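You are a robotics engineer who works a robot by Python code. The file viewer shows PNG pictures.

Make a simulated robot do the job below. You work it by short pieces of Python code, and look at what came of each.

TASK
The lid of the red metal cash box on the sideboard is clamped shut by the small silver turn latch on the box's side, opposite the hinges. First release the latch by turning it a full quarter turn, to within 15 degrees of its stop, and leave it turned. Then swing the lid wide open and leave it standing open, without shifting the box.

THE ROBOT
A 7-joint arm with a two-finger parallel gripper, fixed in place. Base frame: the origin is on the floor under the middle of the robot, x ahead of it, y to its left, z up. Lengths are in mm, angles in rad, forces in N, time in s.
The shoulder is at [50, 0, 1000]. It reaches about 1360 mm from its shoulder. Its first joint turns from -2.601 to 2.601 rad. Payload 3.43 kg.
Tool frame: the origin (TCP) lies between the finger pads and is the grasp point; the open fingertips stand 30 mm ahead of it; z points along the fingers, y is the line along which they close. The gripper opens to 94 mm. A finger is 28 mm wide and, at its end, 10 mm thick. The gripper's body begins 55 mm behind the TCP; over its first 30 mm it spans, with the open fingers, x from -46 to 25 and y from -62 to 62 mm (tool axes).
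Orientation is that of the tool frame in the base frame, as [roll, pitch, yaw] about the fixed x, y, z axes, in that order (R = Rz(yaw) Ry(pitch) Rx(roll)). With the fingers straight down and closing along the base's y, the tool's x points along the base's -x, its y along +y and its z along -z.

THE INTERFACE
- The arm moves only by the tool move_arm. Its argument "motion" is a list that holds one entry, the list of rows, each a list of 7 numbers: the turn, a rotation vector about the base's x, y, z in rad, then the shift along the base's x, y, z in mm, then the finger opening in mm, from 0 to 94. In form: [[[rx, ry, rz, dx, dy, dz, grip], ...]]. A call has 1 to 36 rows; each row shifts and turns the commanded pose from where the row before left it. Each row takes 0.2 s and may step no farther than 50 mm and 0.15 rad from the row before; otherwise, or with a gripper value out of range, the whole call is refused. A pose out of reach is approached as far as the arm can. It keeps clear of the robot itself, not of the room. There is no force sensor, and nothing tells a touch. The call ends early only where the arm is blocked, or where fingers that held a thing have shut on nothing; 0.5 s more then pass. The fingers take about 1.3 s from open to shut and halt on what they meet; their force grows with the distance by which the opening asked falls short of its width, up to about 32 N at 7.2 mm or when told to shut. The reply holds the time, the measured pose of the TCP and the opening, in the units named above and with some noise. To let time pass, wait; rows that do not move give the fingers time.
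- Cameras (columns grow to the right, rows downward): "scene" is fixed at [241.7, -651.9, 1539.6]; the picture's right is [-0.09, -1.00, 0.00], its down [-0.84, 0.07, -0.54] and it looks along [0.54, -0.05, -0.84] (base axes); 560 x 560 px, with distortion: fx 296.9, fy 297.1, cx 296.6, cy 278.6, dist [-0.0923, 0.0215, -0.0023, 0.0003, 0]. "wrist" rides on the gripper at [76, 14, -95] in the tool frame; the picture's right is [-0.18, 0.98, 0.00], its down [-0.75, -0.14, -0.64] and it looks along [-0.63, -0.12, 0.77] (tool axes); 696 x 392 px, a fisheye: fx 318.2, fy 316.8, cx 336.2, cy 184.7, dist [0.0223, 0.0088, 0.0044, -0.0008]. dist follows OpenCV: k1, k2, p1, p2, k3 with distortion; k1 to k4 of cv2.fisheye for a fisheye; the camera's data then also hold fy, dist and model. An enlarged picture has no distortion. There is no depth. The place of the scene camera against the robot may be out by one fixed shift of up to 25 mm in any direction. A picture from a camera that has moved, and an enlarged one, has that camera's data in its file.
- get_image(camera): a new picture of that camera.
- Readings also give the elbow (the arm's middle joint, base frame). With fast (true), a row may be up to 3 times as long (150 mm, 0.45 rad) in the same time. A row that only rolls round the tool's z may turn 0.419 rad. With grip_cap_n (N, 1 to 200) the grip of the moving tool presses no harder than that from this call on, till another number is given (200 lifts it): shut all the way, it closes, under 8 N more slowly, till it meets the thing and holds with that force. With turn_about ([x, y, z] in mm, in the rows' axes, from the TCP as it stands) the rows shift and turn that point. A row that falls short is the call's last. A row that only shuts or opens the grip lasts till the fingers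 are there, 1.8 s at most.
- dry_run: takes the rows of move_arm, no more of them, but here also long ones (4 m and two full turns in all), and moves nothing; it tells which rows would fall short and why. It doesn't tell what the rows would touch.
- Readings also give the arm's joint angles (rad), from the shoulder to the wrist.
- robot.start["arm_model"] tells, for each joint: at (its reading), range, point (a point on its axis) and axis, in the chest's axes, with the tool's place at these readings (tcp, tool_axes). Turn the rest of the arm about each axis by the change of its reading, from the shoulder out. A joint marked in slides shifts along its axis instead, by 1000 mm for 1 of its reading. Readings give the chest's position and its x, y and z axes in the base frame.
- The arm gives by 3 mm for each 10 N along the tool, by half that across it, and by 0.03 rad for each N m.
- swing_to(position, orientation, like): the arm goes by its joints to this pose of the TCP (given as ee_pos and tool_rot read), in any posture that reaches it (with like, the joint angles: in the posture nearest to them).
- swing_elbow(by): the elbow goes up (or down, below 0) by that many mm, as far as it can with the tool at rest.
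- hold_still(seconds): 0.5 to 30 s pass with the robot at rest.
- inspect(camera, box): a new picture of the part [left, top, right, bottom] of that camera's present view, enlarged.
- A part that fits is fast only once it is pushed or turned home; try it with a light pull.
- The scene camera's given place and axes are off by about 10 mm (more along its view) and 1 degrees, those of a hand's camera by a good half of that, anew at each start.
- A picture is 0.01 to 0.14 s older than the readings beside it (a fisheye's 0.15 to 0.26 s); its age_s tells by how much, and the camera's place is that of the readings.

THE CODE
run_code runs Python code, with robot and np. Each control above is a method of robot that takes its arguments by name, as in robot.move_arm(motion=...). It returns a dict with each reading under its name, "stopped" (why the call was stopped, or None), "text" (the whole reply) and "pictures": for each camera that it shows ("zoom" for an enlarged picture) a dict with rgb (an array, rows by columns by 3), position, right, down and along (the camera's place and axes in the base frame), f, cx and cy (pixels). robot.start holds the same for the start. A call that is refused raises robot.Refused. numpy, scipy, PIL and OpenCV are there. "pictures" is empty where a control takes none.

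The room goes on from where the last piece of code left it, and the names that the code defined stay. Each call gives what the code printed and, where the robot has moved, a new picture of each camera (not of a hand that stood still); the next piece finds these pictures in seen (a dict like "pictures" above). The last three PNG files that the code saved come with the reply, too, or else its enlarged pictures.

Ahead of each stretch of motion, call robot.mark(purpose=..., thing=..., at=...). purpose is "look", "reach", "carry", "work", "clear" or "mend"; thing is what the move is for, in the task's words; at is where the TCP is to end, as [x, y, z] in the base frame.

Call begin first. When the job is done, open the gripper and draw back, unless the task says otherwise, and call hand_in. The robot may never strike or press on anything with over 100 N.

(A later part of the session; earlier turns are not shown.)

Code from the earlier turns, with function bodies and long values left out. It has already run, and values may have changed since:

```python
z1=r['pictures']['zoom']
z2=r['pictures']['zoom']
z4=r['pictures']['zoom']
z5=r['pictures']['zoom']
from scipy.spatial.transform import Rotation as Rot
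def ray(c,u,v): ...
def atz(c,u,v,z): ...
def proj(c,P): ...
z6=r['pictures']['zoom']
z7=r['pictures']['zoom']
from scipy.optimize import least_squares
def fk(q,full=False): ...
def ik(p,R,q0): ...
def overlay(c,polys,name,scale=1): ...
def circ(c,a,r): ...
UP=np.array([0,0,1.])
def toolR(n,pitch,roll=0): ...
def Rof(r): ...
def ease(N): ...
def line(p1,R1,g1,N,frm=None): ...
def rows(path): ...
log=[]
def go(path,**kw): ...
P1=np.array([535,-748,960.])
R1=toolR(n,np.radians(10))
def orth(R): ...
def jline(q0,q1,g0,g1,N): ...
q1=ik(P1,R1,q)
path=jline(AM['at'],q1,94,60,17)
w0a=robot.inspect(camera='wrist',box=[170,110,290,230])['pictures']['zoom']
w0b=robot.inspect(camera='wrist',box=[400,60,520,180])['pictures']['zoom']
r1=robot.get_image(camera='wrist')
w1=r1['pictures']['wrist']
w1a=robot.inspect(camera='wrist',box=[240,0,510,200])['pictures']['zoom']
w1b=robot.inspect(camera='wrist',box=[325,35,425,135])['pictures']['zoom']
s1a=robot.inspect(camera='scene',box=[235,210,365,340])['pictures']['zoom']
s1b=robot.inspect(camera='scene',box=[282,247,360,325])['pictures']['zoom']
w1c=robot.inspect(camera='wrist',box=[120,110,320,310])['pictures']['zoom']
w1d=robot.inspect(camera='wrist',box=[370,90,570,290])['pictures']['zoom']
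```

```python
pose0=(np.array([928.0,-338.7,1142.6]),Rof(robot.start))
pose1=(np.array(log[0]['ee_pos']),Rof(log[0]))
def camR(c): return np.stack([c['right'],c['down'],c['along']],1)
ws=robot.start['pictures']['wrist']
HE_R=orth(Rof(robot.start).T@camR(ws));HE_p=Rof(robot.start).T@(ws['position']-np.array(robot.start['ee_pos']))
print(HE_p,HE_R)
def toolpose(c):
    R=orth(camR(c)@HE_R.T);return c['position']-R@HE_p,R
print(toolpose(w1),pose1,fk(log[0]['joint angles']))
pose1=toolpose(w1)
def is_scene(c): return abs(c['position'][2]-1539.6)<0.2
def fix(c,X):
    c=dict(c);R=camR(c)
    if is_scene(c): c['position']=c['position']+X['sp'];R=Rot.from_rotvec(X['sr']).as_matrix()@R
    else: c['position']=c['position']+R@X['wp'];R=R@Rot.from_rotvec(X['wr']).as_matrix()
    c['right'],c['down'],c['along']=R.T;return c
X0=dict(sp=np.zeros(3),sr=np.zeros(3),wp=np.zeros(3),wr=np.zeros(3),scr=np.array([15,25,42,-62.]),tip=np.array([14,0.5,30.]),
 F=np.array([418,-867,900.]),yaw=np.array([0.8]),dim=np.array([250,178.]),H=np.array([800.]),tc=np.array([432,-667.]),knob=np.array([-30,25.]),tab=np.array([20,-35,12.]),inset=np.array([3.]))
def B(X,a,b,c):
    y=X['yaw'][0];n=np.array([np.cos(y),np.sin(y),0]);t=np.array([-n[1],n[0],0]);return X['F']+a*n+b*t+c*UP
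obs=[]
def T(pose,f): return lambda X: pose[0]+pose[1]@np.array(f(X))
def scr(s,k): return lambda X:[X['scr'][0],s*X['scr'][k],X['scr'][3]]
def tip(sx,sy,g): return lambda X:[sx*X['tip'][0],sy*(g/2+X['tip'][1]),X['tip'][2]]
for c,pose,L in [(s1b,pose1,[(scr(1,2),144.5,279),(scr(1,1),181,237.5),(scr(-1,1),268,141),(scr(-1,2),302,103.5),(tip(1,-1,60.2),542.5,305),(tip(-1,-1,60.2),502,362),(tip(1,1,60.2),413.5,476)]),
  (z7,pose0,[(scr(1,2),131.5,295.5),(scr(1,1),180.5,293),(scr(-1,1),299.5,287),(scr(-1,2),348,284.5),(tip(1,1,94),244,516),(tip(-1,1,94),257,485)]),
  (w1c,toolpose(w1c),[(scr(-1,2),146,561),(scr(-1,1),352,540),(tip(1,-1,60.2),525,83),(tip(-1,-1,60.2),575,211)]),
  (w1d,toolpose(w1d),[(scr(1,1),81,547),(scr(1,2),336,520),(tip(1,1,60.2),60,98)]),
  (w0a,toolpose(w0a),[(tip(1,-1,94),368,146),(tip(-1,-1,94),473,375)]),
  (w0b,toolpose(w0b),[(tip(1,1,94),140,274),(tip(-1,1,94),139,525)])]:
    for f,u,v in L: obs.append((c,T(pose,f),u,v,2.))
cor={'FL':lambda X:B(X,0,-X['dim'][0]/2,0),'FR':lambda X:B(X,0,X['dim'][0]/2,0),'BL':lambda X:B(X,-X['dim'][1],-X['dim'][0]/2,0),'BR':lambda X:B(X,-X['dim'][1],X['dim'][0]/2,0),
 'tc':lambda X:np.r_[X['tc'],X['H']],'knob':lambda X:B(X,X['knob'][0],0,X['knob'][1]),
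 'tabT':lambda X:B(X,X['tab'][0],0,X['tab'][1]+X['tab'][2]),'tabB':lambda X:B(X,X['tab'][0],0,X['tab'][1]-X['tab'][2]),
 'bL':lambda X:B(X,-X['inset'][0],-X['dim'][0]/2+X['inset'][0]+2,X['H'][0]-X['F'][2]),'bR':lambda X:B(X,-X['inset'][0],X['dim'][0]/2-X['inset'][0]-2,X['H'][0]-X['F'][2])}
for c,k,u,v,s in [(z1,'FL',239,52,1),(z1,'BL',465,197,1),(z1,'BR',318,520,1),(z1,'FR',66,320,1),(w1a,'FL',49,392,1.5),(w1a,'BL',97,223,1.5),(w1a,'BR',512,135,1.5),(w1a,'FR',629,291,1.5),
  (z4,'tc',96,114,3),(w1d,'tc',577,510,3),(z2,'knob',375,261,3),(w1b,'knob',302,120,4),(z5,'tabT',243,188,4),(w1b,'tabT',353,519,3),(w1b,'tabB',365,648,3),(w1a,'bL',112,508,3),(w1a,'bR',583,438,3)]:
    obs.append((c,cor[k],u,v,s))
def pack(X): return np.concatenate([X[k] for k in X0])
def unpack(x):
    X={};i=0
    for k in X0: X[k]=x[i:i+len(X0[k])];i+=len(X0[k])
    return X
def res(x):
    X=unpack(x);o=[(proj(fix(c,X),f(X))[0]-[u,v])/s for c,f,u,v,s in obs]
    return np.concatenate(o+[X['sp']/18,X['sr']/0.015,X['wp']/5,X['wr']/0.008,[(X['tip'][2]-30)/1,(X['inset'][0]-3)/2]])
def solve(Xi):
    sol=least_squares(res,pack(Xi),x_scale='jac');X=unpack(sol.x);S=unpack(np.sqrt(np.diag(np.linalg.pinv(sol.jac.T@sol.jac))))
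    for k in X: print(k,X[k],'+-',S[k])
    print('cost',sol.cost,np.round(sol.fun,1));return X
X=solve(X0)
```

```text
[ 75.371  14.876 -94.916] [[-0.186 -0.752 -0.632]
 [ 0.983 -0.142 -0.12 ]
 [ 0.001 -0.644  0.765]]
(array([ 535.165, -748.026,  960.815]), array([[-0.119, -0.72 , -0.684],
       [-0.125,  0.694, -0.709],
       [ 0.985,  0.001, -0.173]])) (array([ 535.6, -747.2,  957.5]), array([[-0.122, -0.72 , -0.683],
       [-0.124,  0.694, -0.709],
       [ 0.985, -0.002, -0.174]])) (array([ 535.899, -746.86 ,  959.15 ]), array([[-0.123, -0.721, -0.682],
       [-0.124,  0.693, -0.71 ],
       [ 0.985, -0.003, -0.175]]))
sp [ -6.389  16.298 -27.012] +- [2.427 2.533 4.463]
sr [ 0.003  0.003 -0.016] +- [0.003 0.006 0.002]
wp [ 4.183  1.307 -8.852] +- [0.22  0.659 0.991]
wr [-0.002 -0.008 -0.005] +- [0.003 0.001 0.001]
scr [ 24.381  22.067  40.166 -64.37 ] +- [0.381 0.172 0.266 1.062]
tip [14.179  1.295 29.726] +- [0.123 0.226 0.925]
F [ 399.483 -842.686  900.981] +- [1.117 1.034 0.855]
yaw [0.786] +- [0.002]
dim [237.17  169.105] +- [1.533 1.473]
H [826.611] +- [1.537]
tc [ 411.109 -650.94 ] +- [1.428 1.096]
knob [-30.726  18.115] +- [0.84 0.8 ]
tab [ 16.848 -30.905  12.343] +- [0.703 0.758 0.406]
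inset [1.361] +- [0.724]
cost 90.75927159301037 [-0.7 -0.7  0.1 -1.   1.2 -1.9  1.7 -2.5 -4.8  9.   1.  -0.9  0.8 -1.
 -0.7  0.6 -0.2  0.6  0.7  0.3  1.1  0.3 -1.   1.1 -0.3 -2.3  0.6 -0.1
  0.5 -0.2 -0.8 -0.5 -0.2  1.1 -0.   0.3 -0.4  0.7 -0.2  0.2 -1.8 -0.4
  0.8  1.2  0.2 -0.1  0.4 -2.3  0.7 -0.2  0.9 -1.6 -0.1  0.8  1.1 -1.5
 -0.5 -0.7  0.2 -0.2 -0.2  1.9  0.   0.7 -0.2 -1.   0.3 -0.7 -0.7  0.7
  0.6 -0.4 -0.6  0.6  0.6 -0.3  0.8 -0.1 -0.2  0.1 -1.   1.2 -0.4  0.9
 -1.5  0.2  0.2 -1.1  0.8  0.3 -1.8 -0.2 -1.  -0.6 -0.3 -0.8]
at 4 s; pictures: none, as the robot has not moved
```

```python
del obs[4]
X=solve(X)
def boxl(x0,x1,y0,y1,za,zb):
    return [[x0,y0,za],[x1,y0,za],[x1,y1,za],[x0,y1,za],[x0,y0,za],[x0,y0,zb],[x1,y0,zb],[x1,y0,za],[x1,y0,zb],[x1,y1,zb],[x1,y1,za],[x1,y1,zb],[x0,y1,zb],[x0,y1,za],[x0,y1,zb],[x0,y0,zb]]
def tp(pose,L): return pose[0]+np.array(L,float)@pose[1].T
for c,pose,nm in[(s1a,pose1,'ov1.png'),(z6,pose0,'ov2.png')]:
    overlay(fix(c,X),[(tp(pose,boxl(-25,25,-51,51,-55,-75)),'yellow'),(tp(pose,boxl(-46,25,-54,54,-75,-105)),'red'),(tp(pose,[[0,0,-200]]),'cyan'),(tp(pose,circ([0,0,-130],[0,0,1],36)),'cyan')],nm,2)
```

```text
sp [ -6.071  16.915 -27.138] +- [2.434 2.547 4.493]
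sr [ 0.001  0.002 -0.016] +- [0.003 0.006 0.002]
wp [ 4.086  1.778 -8.   ] +- [0.219 0.659 0.996]
wr [ 0.001 -0.008 -0.005] +- [0.003 0.001 0.001]
scr [ 24.42   21.773  39.631 -64.429] +- [0.384 0.173 0.27  1.064]
tip [13.984  0.895 29.431] +- [0.123 0.23  0.927]
F [ 400.022 -842.737  901.614] +- [1.128 1.052 0.872]
yaw [0.787] +- [0.002]
dim [236.669 169.076] +- [1.546 1.487]
H [827.364] +- [1.551]
tc [ 411.716 -651.725] +- [1.435 1.095]
knob [-30.695  17.919] +- [0.84  0.796]
tab [ 16.885 -30.874  12.308] +- [0.703 0.755 0.403]
inset [1.502] +- [0.722]
cost 27.41611854115829 [-0.5 -0.2  0.1 -0.2  0.6 -0.4  0.9 -0.7 -0.1  0.6  0.3 -0.2 -0.1  0.6
  0.   0.6  0.3  0.5  0.4  0.5 -1.   0.8 -0.3 -2.4 -0.1 -0.1 -0.  -0.2
  0.1 -0.4  0.5  0.9 -0.1  0.3 -0.4  0.7 -0.5  0.5 -0.7 -0.1  1.3  0.8
  0.2  0.4  0.5 -2.6  0.2  0.3  0.3 -0.9 -0.2  1.   0.9 -1.4 -1.2 -0.9
 -0.1 -0.2 -0.6  2.   0.2  0.3 -0.  -1.   0.4 -0.6 -1.   1.   0.2 -0.5
 -1.1  1.   0.1 -0.5  0.4 -0.  -0.4  0.1 -1.1  1.1 -0.3  0.9 -1.5  0.1
  0.1 -1.   0.8  0.4 -1.6  0.1 -1.  -0.7 -0.6 -0.7]
at 4 s; pictures: ov1.png, ov2.png
```

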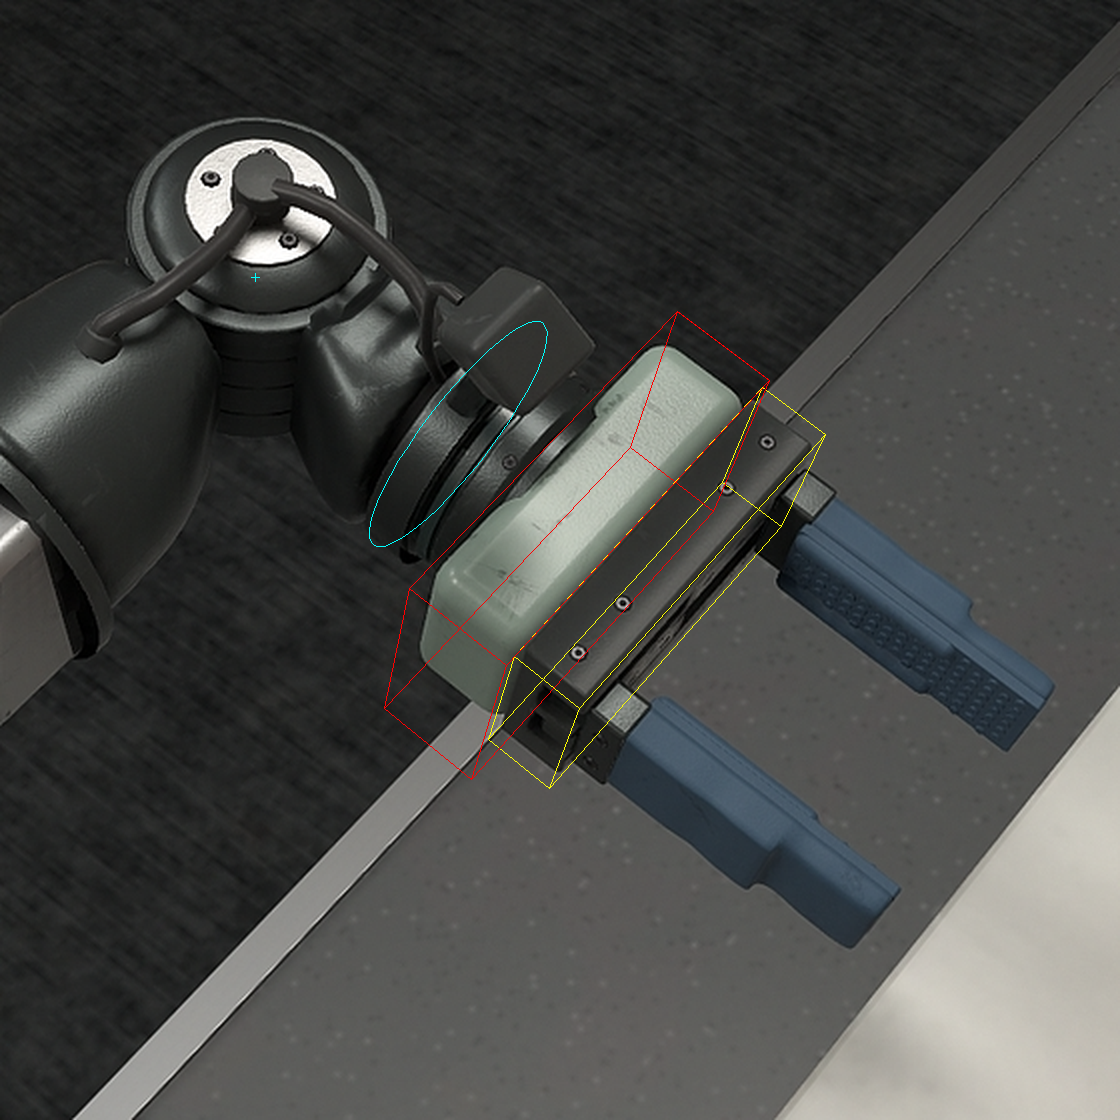

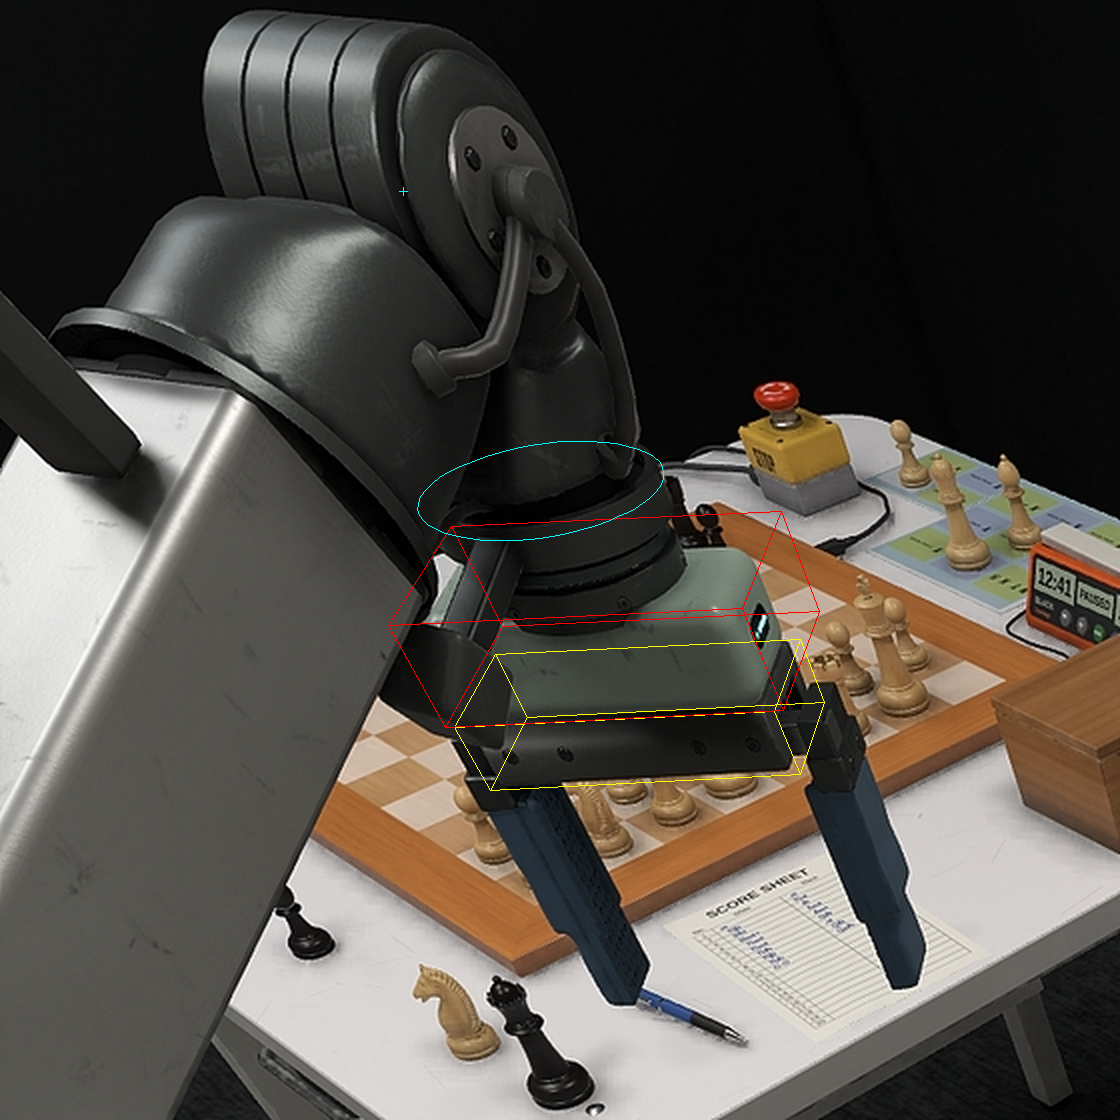

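```python
def axes(X):
    y=X['yaw'][0];n=np.array([np.cos(y),np.sin(y),0]);return n,np.array([-n[1],n[0],0])
n,t=axes(X)
G=B(X,12,0,X['tab'][1]);Rg=toolR(n,np.radians(18))
Pg=G-Rg[:,2]*25.3;Ppre=Pg-Rg[:,2]*28
print(G,Pg,Ppre)
robot.mark(purpose='reach',thing='silver turn latch',at=Pg.tolist())
r=go(line(Ppre,Rg,26,8))
pose2r=(np.array(r['ee_pos']),Rof(r))
w2=robot.get_image(camera='wrist')['pictures']['wrist']
w2a=robot.inspect(camera='wrist',box=[260,20,400,160])['pictures']['zoom']
s2a=robot.inspect(camera='scene',box=[300,290,400,390])['pictures']['zoom']
s2b=robot.inspect(camera='scene',box=[345,330,397,382])['pictures']['zoom']
print(toolpose(w2)[0],toolpose(w2a)[0],fk(r['joint angles'])[0])
```

```text
[ 408.498 -834.242  870.739] [ 425.493 -817.208  878.557] [ 444.301 -798.357  887.21 ]
time: 6.0
ee_pos: [445.1, -796.7, 886.9]
tool_rot: [-3.127, -1.252, -2.367]
gripper_width: 26.1
joint angles: [0.897, 1.51, 0.148, 0.201, -1.26, -1.443, -1.545]
elbow: [514.5, -584.5, 954.4]
joints allow a turn about the tool's z of: [4.538, -1.396]
chest position: [-0.5, -0.8, 1000.4]
chest axes: [[1.0, 0.0, 0.0], [0.0, 1.0, 0.0], [0.0, 0.0, 1.0]]
stopped None err [ 0.799  1.657 -0.31 ] [ 0.    -0.006  0.002]
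[ 445.399 -798.03   888.021] [ 445.399 -798.03   888.021] [ 444.54  -797.048  886.345]
at 6 s; pictures: scene, wrist, 029_zoom.png, 030_zoom.png, 031_zoom.png
```

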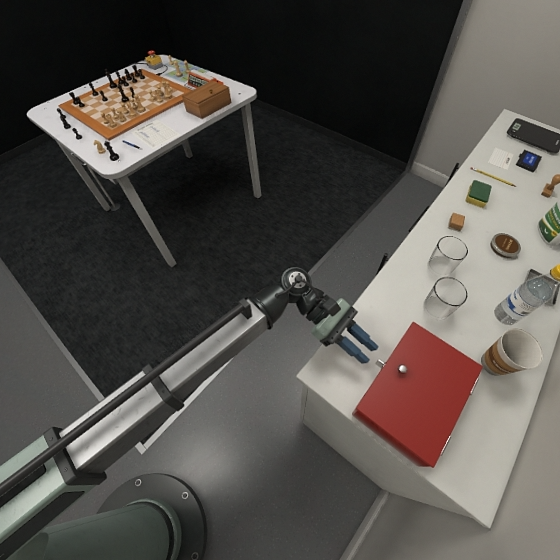

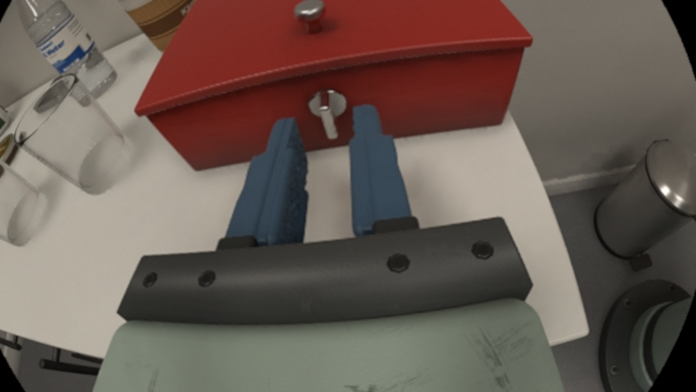

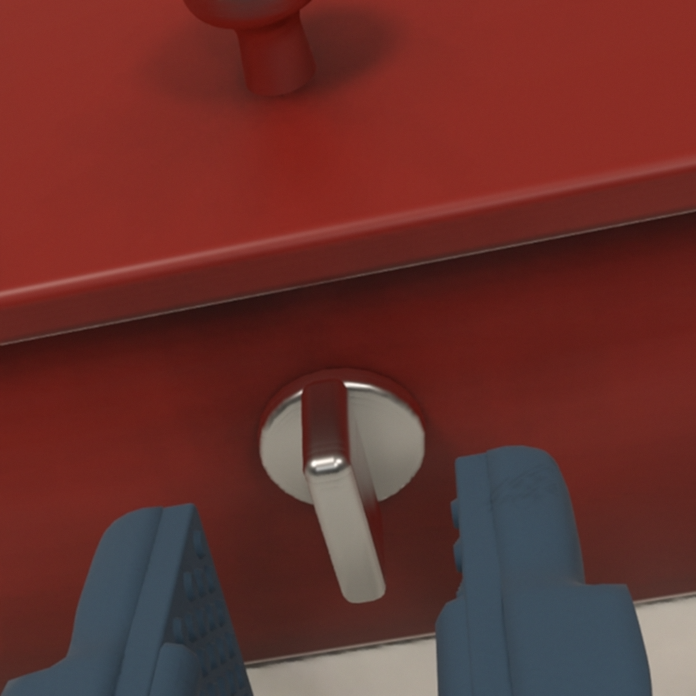

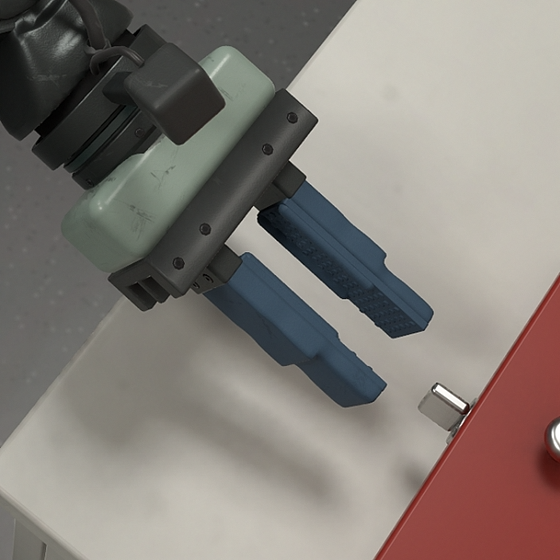

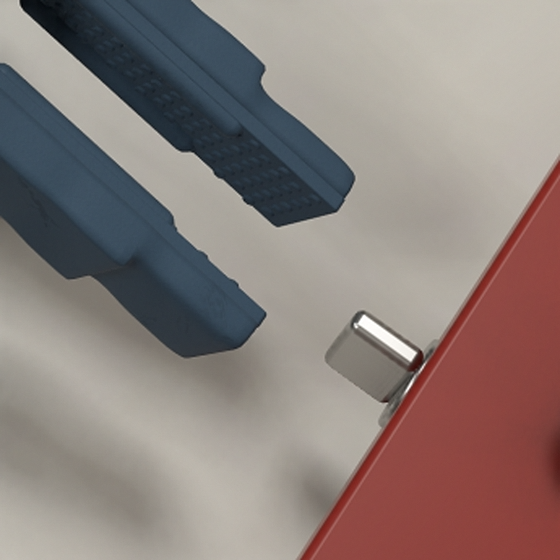

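```python
w2b=robot.inspect(camera='wrist',box=[120,70,240,190])['pictures']['zoom']
w2c=robot.inspect(camera='wrist',box=[440,20,560,140])['pictures']['zoom']
w2d=robot.inspect(camera='wrist',box=[280,0,345,65])['pictures']['zoom']
```

```text
at 6 s; pictures: 033_zoom.png, 034_zoom.png, 035_zoom.png
```

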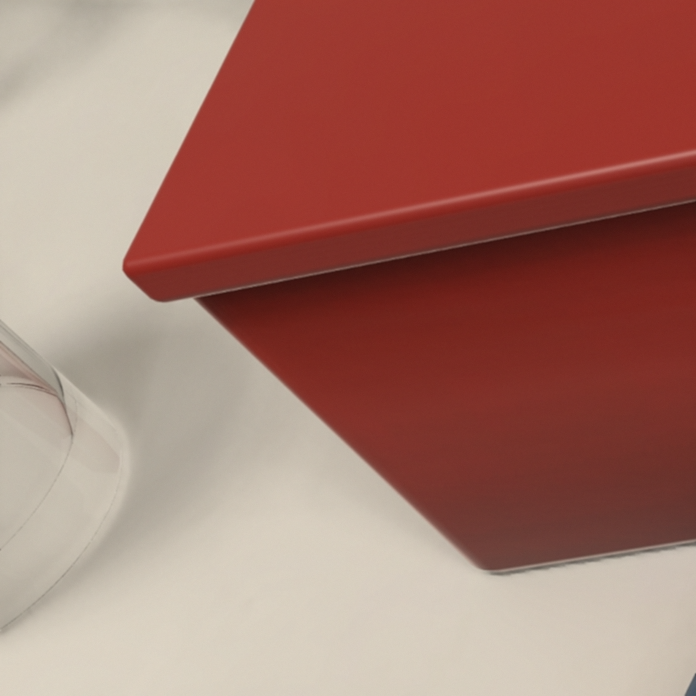

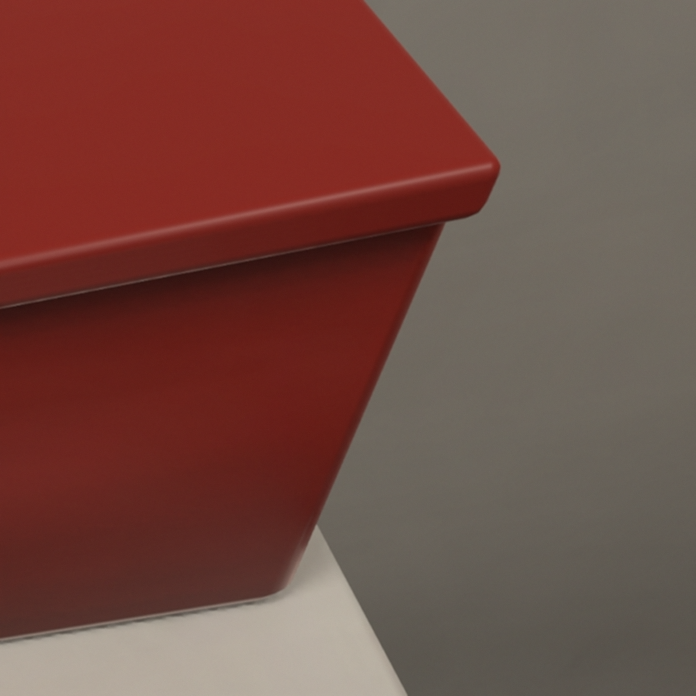

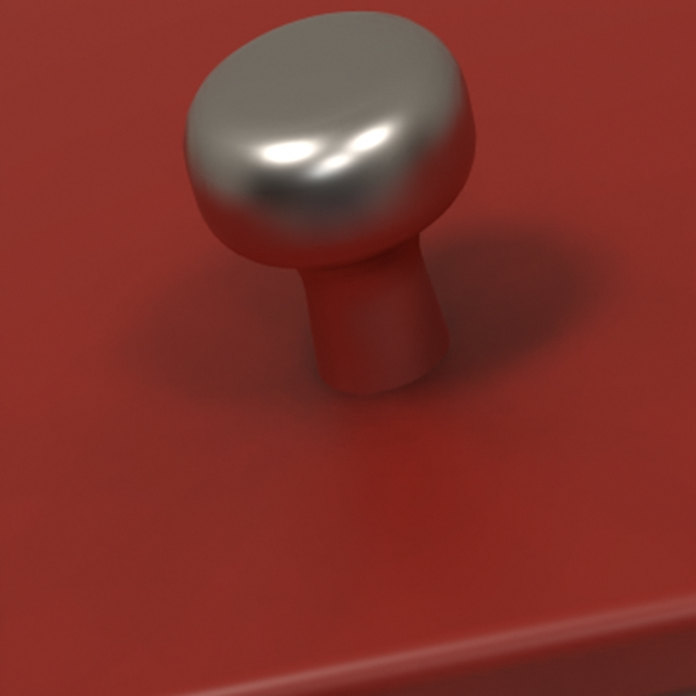

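```python
POSES={0:pose0,1:(P1.copy(),R1.copy()),2:(Ppre.copy(),Rg.copy())}
for k,L in {0:[w0a,w0b],1:[w1,w1a,w1b,w1c,w1d],2:[w2,w2a,w2b,w2c,w2d]}.items():
    for c in L:c['pose']=k
def PO(X,k):
    if 'p%d'%k not in X: return POSES[k]
    d=X['p%d'%k];return POSES[k][0]+d[:3],Rot.from_rotvec(d[3:]).as_matrix()@POSES[k][1]
def fix(c,X):
    c=dict(c)
    if is_scene(c): c['position']=c['position']+X['sp'];R=Rot.from_rotvec(X['sr']).as_matrix()@camR(c)
    else:
        p,Rt=PO(X,c['pose']) if 'pose' in c else toolpose(c)
        R=Rt@HE_R;c['position']=p+Rt@HE_p+R@X['wp'];R=R@Rot.from_rotvec(X['wr']).as_matrix()
    c['right'],c['down'],c['along']=R.T;return c
def T(k,f):
    def g(X):
        p,R=PO(X,k);return p+R@np.array(f(X))
    return g
obs=[]
for c,k,s,L in [(s1b,1,1.5,[(scr(1,2),144.5,279),(scr(1,1),181,237.5),(scr(-1,1),268,141),(scr(-1,2),302,103.5),(tip(-1,-1,60.2),502,362),(tip(1,1,60.2),413.5,476)]),
  (z7,0,1.5,[(scr(1,2),131.5,295.5),(scr(1,1),180.5,293),(scr(-1,1),299.5,287),(scr(-1,2),348,284.5),(tip(1,1,94),244,516)]),
  (s2a,2,1.5,[(scr(1,2),178.5,263),(scr(1,1),205,229),(scr(-1,1),267.5,149.5),(scr(-1,2),292.5,118)]),
  (s2b,2,2,[(tip(1,-1,26),338,211),(tip(-1,-1,26),277,226),(tip(1,1,26),267,313)]),
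  (w1c,1,2,[(scr(-1,2),146,561),(scr(-1,1),352,540),(tip(1,-1,60.2),525,83),(tip(-1,-1,60.2),575,211)]),
  (w1d,1,2,[(scr(1,1),81,547),(scr(1,2),336,520),(tip(1,1,60.2),60,98)]),
  (w2a,2,2,[(tip(1,-1,26),193,503),(tip(1,1,26),456,458)]),
  (w0a,0,3,[(tip(1,-1,94),368,146),(tip(-1,-1,94),473,375)]),
  (w0b,0,3,[(tip(1,1,94),140,274),(tip(-1,1,94),139,525)])]:
    for f,u,v in L: obs.append((c,T(k,f),u,v,s))
cor['disc']=lambda X:B(X,X['disc'][0],0,X['tab'][1])
for c,k,u,v,s in [(z1,'FL',239,52,1),(z1,'BL',465,197,1.5),(z1,'BR',318,520,1.5),(z1,'FR',66,320,1),(w1a,'FL',49,392,1.5),(w1a,'BL',97,223,1.5),(w1a,'BR',512,135,1.5),(w1a,'FR',629,291,1.5),
  (z4,'tc',96,114,3),(w1d,'tc',577,510,3),(z2,'knob',375,261,3),(w1b,'knob',302,120,4),(z5,'tabT',243,188,4),(w1b,'tabT',353,519,3),(w1b,'tabB',365,648,3),(w1a,'bL',112,508,3),(w1a,'bR',583,438,3),
  (w2b,'FL',123,264,4),(w2c,'FR',499,162,4),(w2b,'bL',487,573,5),(w2c,'bR',280,598,5),(w2d,'knob',320,75,12),(w2a,'tabT',327,466,4),(w2a,'tabB',365,600,4),(w2a,'disc',343,445,3),(w1b,'disc',350,520,3)]:
    obs.append((c,cor[k],u,v,s))
for k in POSES: X0['p%d'%k]=np.zeros(6);X['p%d'%k]=np.zeros(6)
X0['disc']=np.zeros(1);X['disc']=np.zeros(1)
def res(x):
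    X=unpack(x);cache={};o=[]
    for c,f,u,v,s in obs:
        if id(c) not in cache: cache[id(c)]=fix(c,X)
        o.append((proj(cache[id(c)],f(X))[0]-[u,v])/s)
    o+=[X[k]/np.array([1,1,1,.005,.005,.005]) for k in X if k[0]=='p']
    return np.concatenate(o+[X['sp']/18,X['sr']/0.015,X['wp']/5,X['wr']/0.008,[(X['tip'][2]-30)/0.5,(X['inset'][0]-3)/2]])
X=solve(X)
p2,R2=PO(X,2)
for k in('tabT','tabB','disc'): print(k,R2.T@(cor[k](X)-p2))
n,t=axes(X)
def model(X):
    n,t=axes(X);h=X['tab'][1]
    return [(circ(cor['disc'](X),n,12),'cyan'),([B(X,*v) for v in boxl(X['disc'][0],X['tab'][0]+.5,-2.75,2.75,h-12.5,h+12.5)],'yellow'),(circ(cor['knob'](X)-4*UP,UP,9),'cyan'),(circ(B(X,X['knob'][0],0,0.7),UP,4),'cyan'),
     ([cor[k](X) for k in('FL','FR','BR','BL','FL')],'lime')]
overlay(fix(w2a,X),model(X),'ov1.png');overlay(fix(w2d,X),model(X),'ov2.png');overlay(fix(z2,X),model(X),'ov3.png',2)
```

```text
sp [ -4.907  15.089 -24.311] +- [2.435 2.54  2.866]
sr [ 0.003  0.008 -0.014] +- [0.003 0.005 0.002]
wp [ 3.789  1.191 -7.699] +- [0.254 0.65  0.645]
wr [-0.001 -0.006 -0.005] +- [0.004 0.002 0.002]
scr [ 24.937  21.644  39.4   -64.108] +- [0.475 0.143 0.211 0.625]
tip [14.     0.94  29.991] +- [0.134 0.129 0.493]
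F [ 399.371 -845.111  897.86 ] +- [0.933 0.954 0.921]
yaw [0.788] +- [0.003]
dim [238.359 170.235] +- [1.016 1.005]
H [822.926] +- [1.207]
tc [ 410.546 -652.408] +- [1.216 1.087]
knob [-30.5    18.559] +- [0.818 0.651]
tab [ 17.47  -30.363  12.272] +- [0.653 0.672 0.319]
inset [1.446] +- [0.406]
p0 [ 0.152 -0.15   0.363 -0.     0.    -0.   ] +- [0.969 0.948 0.959 0.004 0.005 0.005]
p1 [ 0.174 -0.247 -0.431 -0.002 -0.005  0.006] +- [0.724 0.675 0.742 0.003 0.003 0.002]
p2 [-0.31   0.35   0.143 -0.004 -0.001  0.001] +- [0.762 0.755 0.791 0.003 0.004 0.003]
disc [1.408] +- [0.882]
cost 18.24625958799977 [-0.3  0.4  0.1  0.3  0.1 -0.3  0.2 -0.8 -0.4 -0.2  0.3  0.2  0.3  0.2
  0.2  0.2 -0.1 -0.  -0.2 -0.1 -0.4 -0.1 -0.1  0.1  0.1 -0.   0.2 -0.3
  0.1 -0.4 -0.2 -0.1 -0.8  0.5  0.1  0.4 -0.1 -0.   0.1 -0.2 -0.1 -0.5
  0.3  0.7  0.   0.  -0.4  0.4 -0.4  0.4 -0.   0.1  0.1  0.2 -0.7 -0.2
  0.7  0.4  0.2  0.1  0.3 -1.9  0.9  0.4  0.4 -0.6 -0.3  0.4  1.6 -1.1
 -0.9  0.2  0.1 -0.2 -0.1  0.6  0.1  0.3  0.3 -0.8  0.4 -0.4 -0.9  0.9
 -0.1 -0.5 -0.8  0.4 -0.1 -0.1  0.4 -0.3 -0.   0.4 -0.9  1.1 -0.2  0.2
  0.4  0.4 -0.5  0.2 -0.4 -0.3 -0.2  0.1  0.2 -0.3  0.7  0.   0.4 -0.
 -0.   0.   0.2 -0.1  0.4 -0.1  0.1 -0.1  0.2 -0.2 -0.4 -0.3 -1.   1.1
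 -0.3  0.3  0.1 -0.7 -0.2  0.2 -0.3  0.8 -1.4  0.2  0.5 -1.   0.8  0.2
 -1.5 -0.1 -0.8 -0.6 -0.  -0.8]
tabT [ 7.339 -1.59  47.431]
tabB [-16.018  -1.51   54.973]
disc [ 0.595 -1.56  66.487]
at 6 s; pictures: ov1.png, ov2.png, ov3.png
```

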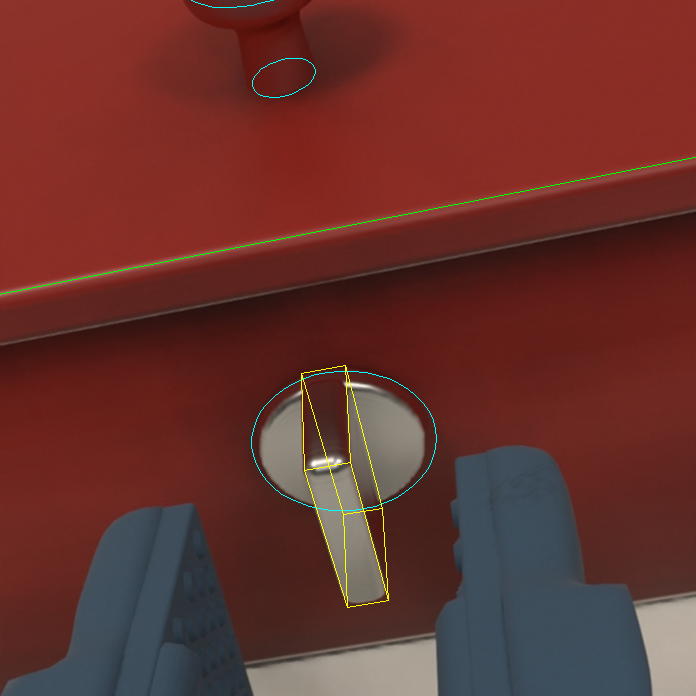

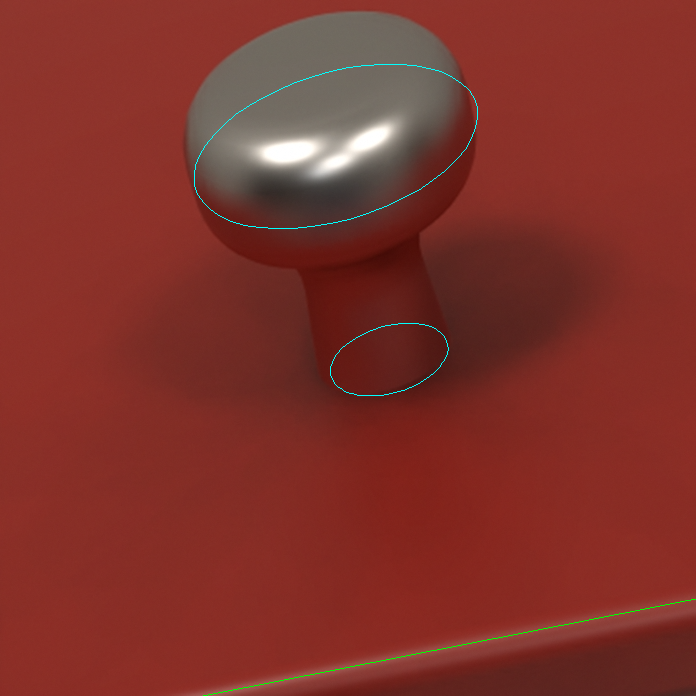

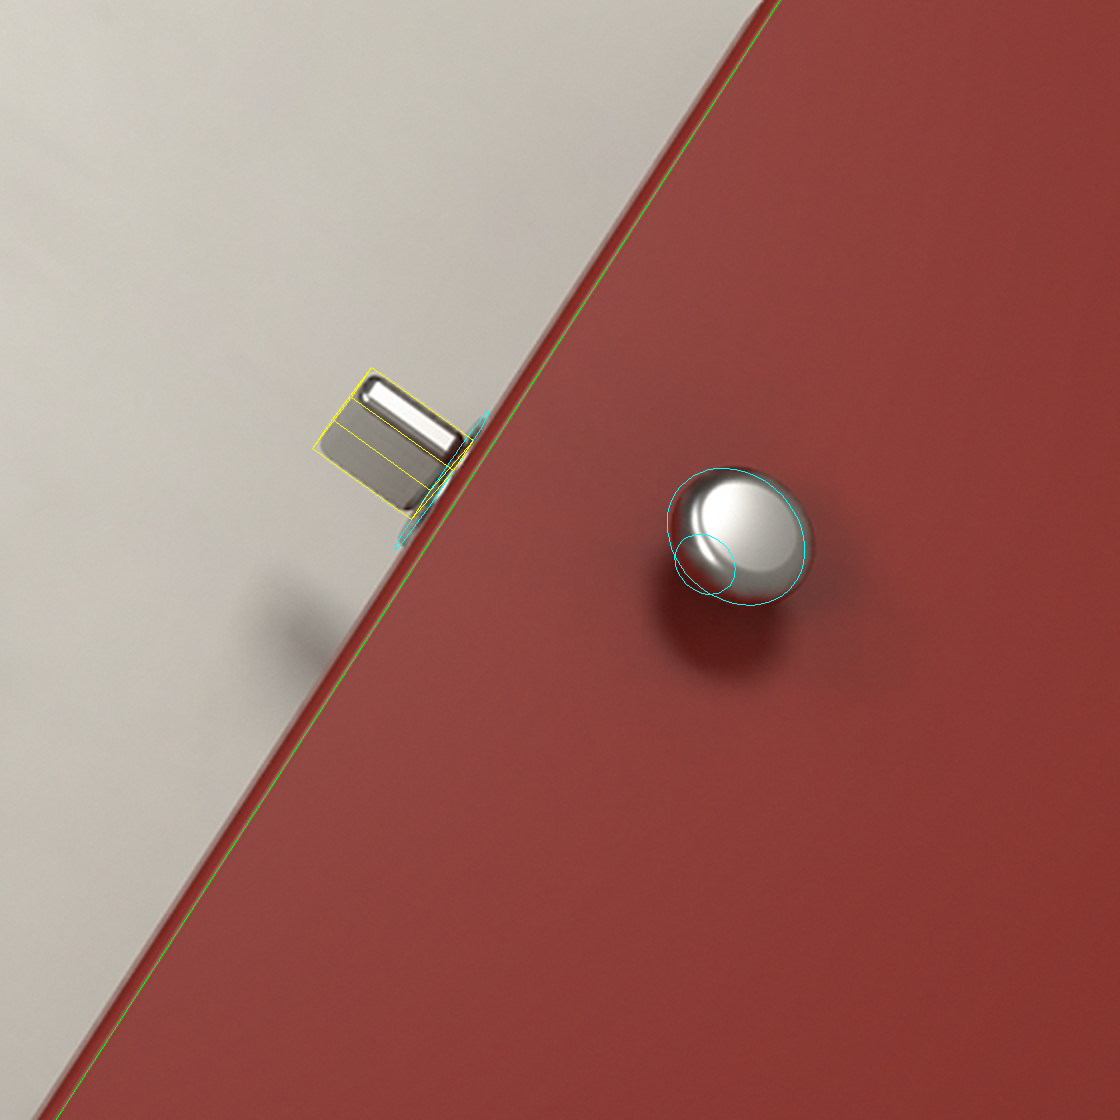

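```python
off=-X['p2'][:3]
G=B(X,12,0,X['tab'][1])+off;Rg=toolR(n,np.radians(18));Pg=G-Rg[:,2]*25.3
def latchpose(th):
    # th>0: clockwise as seen from the front; hand keeps a tilt so that its body clears the top
    R=Rot.from_rotvec(-n*np.radians(th)).as_matrix()@Rg
    e=np.radians(18-7.5*(abs(th)/90)**3)
    z=R[:,2];e0=np.arctan2(-z[2],-z@n);e1=np.arcsin(np.sin(e)/np.hypot(z[2],z@n))
    R=Rot.from_rotvec(-t*(e1-e0)).as_matrix()@R
    return G-R[:,2]*25.3,R
body=boxl(-25,25,-50,50,-55,-75)+boxl(-46,25,-50,50,-73,-105)
tips=boxl(-14,14,-14,14,29,30)
for th in range(0,91,10):
    p,R=latchpose(th);m=Rot.from_rotvec(-n*np.radians(th)).apply(t)
    print(th,p,'elev %.1f'%np.degrees(np.arcsin(-R[2,2])),'clear %.1f'%(tp((p,R),body)[:,2].min()-X['H'][0]),'tip a %.1f'%((tp((p,R),tips)-X['F'])@n).min(),'mis %.1f'%np.degrees(np.arccos(min(1,m@R[:,1]))),ik(p,R,q1))
robot.mark(purpose='reach',thing='silver turn latch',at=Pg.tolist())
r=go(line(Pg,Rg,16,4)+[(Pg,Rg,0)],grip_cap_n=12)
w3a=robot.inspect(camera='wrist',box=[270,70,400,200])['pictures']['zoom']
s3b=robot.inspect(camera='scene',box=[345,330,397,382])['pictures']['zoom']
```

```text
0 [ 425.112 -819.894  875.172] elev 18.0 clear 31.1 tip a 3.2 mis 0.0 [ 0.931  1.497  0.178  0.178 -1.264 -1.407 -1.546]
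10 [ 424.124 -818.963  875.168] elev 18.0 clear 23.1 tip a 3.1 mis 0.0 [ 0.934  1.496  0.172  0.172 -1.265 -1.35  -1.379]
20 [ 423.119 -818.106  875.138] elev 17.9 clear 16.7 tip a 2.9 mis 0.4 [ 0.937  1.495  0.166  0.166 -1.267 -1.295 -1.212]
30 [ 422.142 -817.337  875.055] elev 17.7 clear 12.1 tip a 2.5 mis 1.1 [ 0.941  1.493  0.161  0.161 -1.27  -1.241 -1.041]
40 [ 421.239 -816.662  874.895] elev 17.3 clear 9.1 tip a 2.0 mis 2.4 [ 0.944  1.49   0.156  0.156 -1.277 -1.192 -0.867]
50 [ 420.456 -816.083  874.63 ] elev 16.7 clear 7.9 tip a 1.5 mis 4.2 [ 0.948  1.486  0.152  0.152 -1.289 -1.149 -0.688]
60 [ 419.836 -815.598  874.233] elev 15.8 clear 8.3 tip a 1.0 mis 6.2 [ 0.95   1.481  0.149  0.149 -1.308 -1.114 -0.502]
70 [ 419.416 -815.203  873.676] elev 14.5 clear 9.9 tip a 0.6 mis 8.3 [ 0.951  1.474  0.147  0.147 -1.336 -1.089 -0.31 ]
80 [ 419.219 -814.901  872.93 ] elev 12.7 clear 11.0 tip a 0.5 mis 10.0 [ 0.951  1.466  0.146  0.146 -1.375 -1.074 -0.111]
90 [ 419.255 -814.696  871.965] elev 10.5 clear 8.5 tip a 0.7 mis 11.0 [ 0.95   1.455  0.145  0.145 -1.425 -1.072  0.094]
time: 8.8
ee_pos: [427.4, -818.5, 875.5]
tool_rot: [-3.132, -1.255, -2.366]
gripper_width: 6.1
joint angles: [0.93, 1.497, 0.152, 0.204, -1.262, -1.41, -1.543]
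elbow: [500.6, -604.0, 946.5]
joints allow a turn about the tool's z of: [4.538, -1.396]
chest position: [-0.5, -0.8, 1000.4]
chest axes: [[1.0, 0.0, 0.0], [0.0, 1.0, 0.0], [0.0, 0.0, 1.0]]
stopped None err [2.288 1.394 0.328] [-0.001 -0.003 -0.003]
at 9 s; pictures: scene, wrist, 037_zoom.png, 038_zoom.png
```

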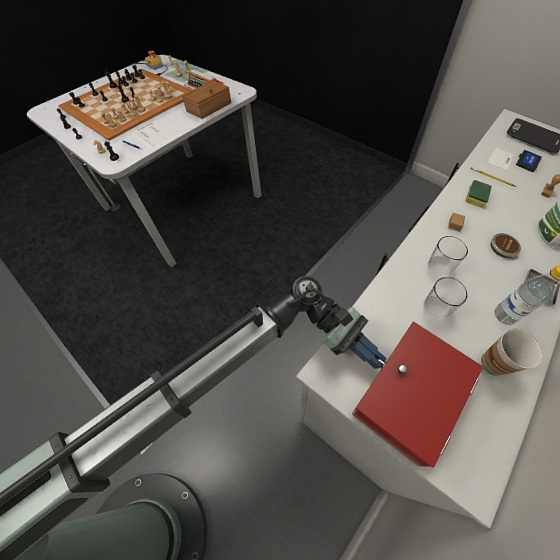

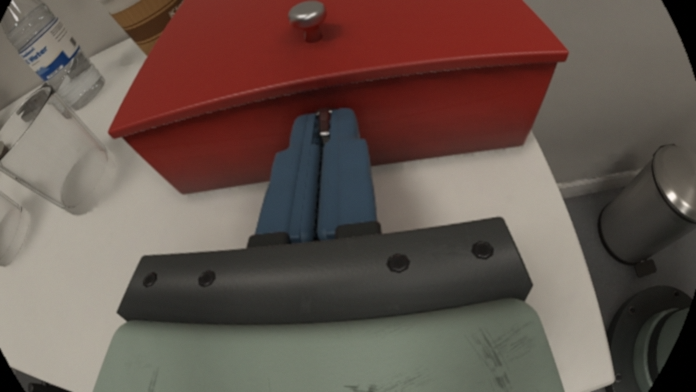

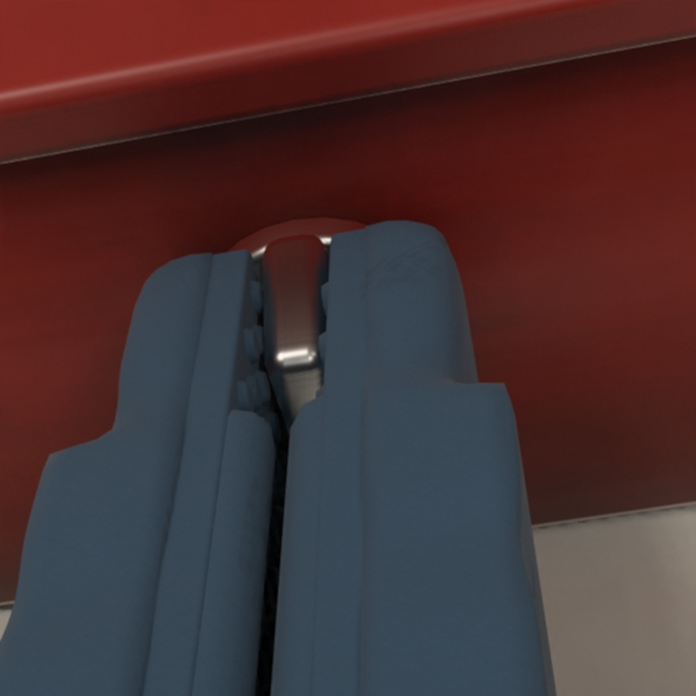

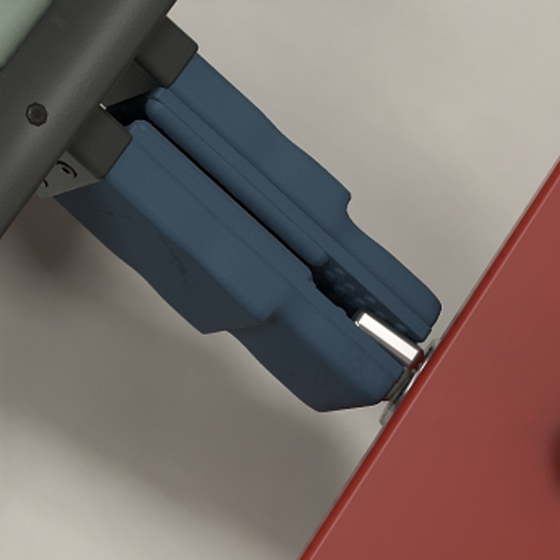

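```python
robot.mark(purpose='work',thing='silver turn latch',at=latchpose(90)[0].tolist())
r=go([(*latchpose(th),0) for th in (4,9,14)])
w4a=robot.inspect(camera='wrist',box=[285,85,365,165])['pictures']['zoom']
s4b=robot.inspect(camera='scene',box=[345,330,397,382])['pictures']['zoom']
s4c=robot.inspect(camera='scene',box=[335,305,505,475])['pictures']['zoom']
```

```text
time: 9.8
ee_pos: [422.8, -817.8, 873.7]
tool_rot: [-2.465, -1.167, -2.99]
gripper_width: 6.1
joint angles: [0.934, 1.494, 0.145, 0.195, -1.269, -1.33, -1.307]
elbow: [484.4, -591.0, 944.0]
joints allow a turn about the tool's z of: [4.189, -1.571]
chest position: [-0.5, -0.8, 1000.4]
chest axes: [[1.0, 0.0, 0.0], [0.0, 1.0, 0.0], [0.0, 0.0, 1.0]]
stopped None err [-0.922  0.81  -1.46 ] [-0.004 -0.002  0.001]
at 10 s; pictures: scene, wrist, 041_zoom.png, 042_zoom.png, 043_zoom.png
```

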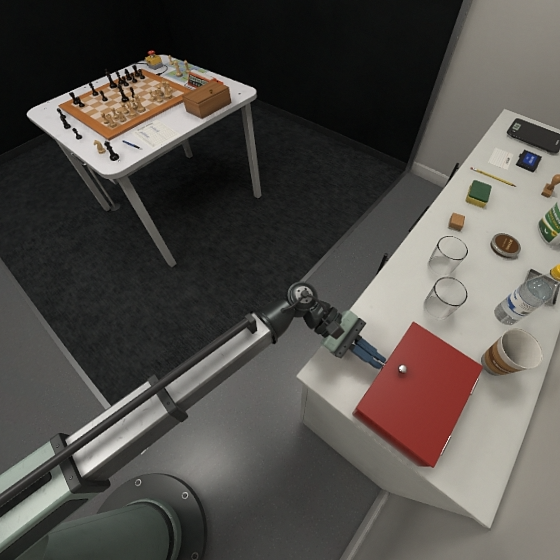

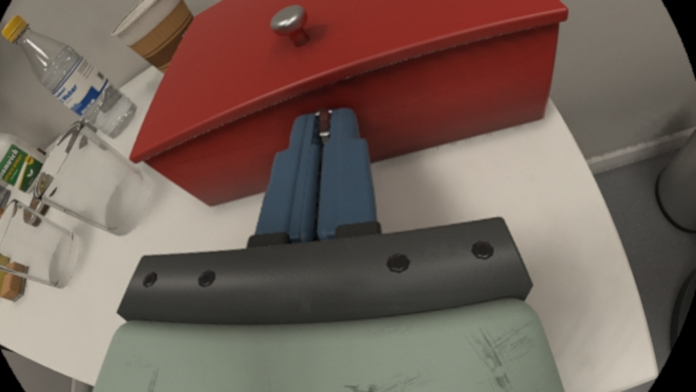

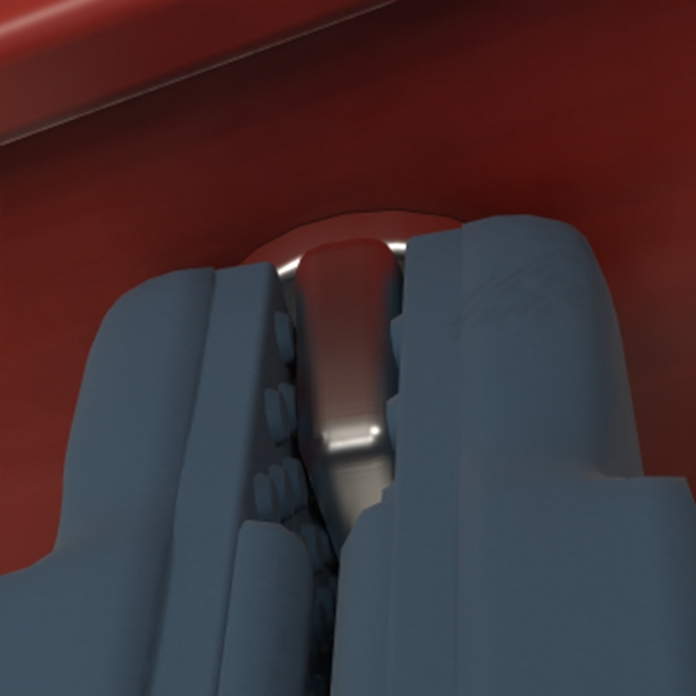

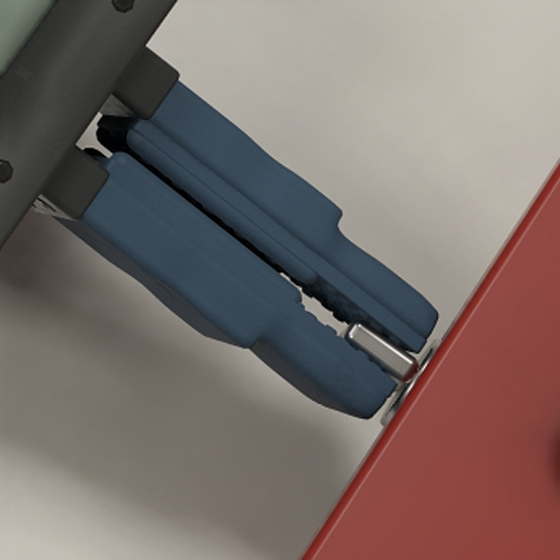

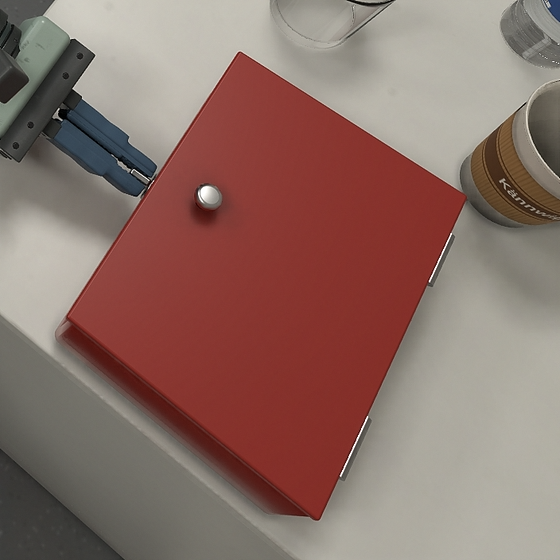

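```python
path=[(*latchpose(th),0) for th in (19,26,33,40,47,54,61,68,74,80,85,88,90)]
d=robot.dry_run(motion=[rows(path)]);print(d['text'])
if 'every row' in d['text']:
    r=go(path)
    w5a=robot.inspect(camera='wrist',box=[285,85,365,165])['pictures']['zoom']
    s5b=robot.inspect(camera='scene',box=[290,300,400,410])['pictures']['zoom']
    s5c=robot.inspect(camera='scene',box=[335,305,505,475])['pictures']['zoom']
```

```text
every row is in reach
time: 13.1
ee_pos: [419.0, -814.0, 871.2]
tool_rot: [-1.754, 0.058, 2.674]
gripper_width: 8.7
joint angles: [0.949, 1.454, 0.12, 0.169, -1.424, -1.068, 0.093]
elbow: [446.1, -554.6, 920.3]
joints allow a turn about the tool's z of: [2.793, -2.967]
chest position: [-0.4, -0.9, 1000.4]
chest axes: [[1.0, 0.0, -0.0001], [0.0, 1.0, 0.0001], [0.0001, -0.0001, 1.0]]
stopped None err [-0.255  0.696 -0.765] [0.    0.001 0.006]
at 13 s; pictures: scene, wrist, 047_zoom.png, 048_zoom.png, 049_zoom.png
```

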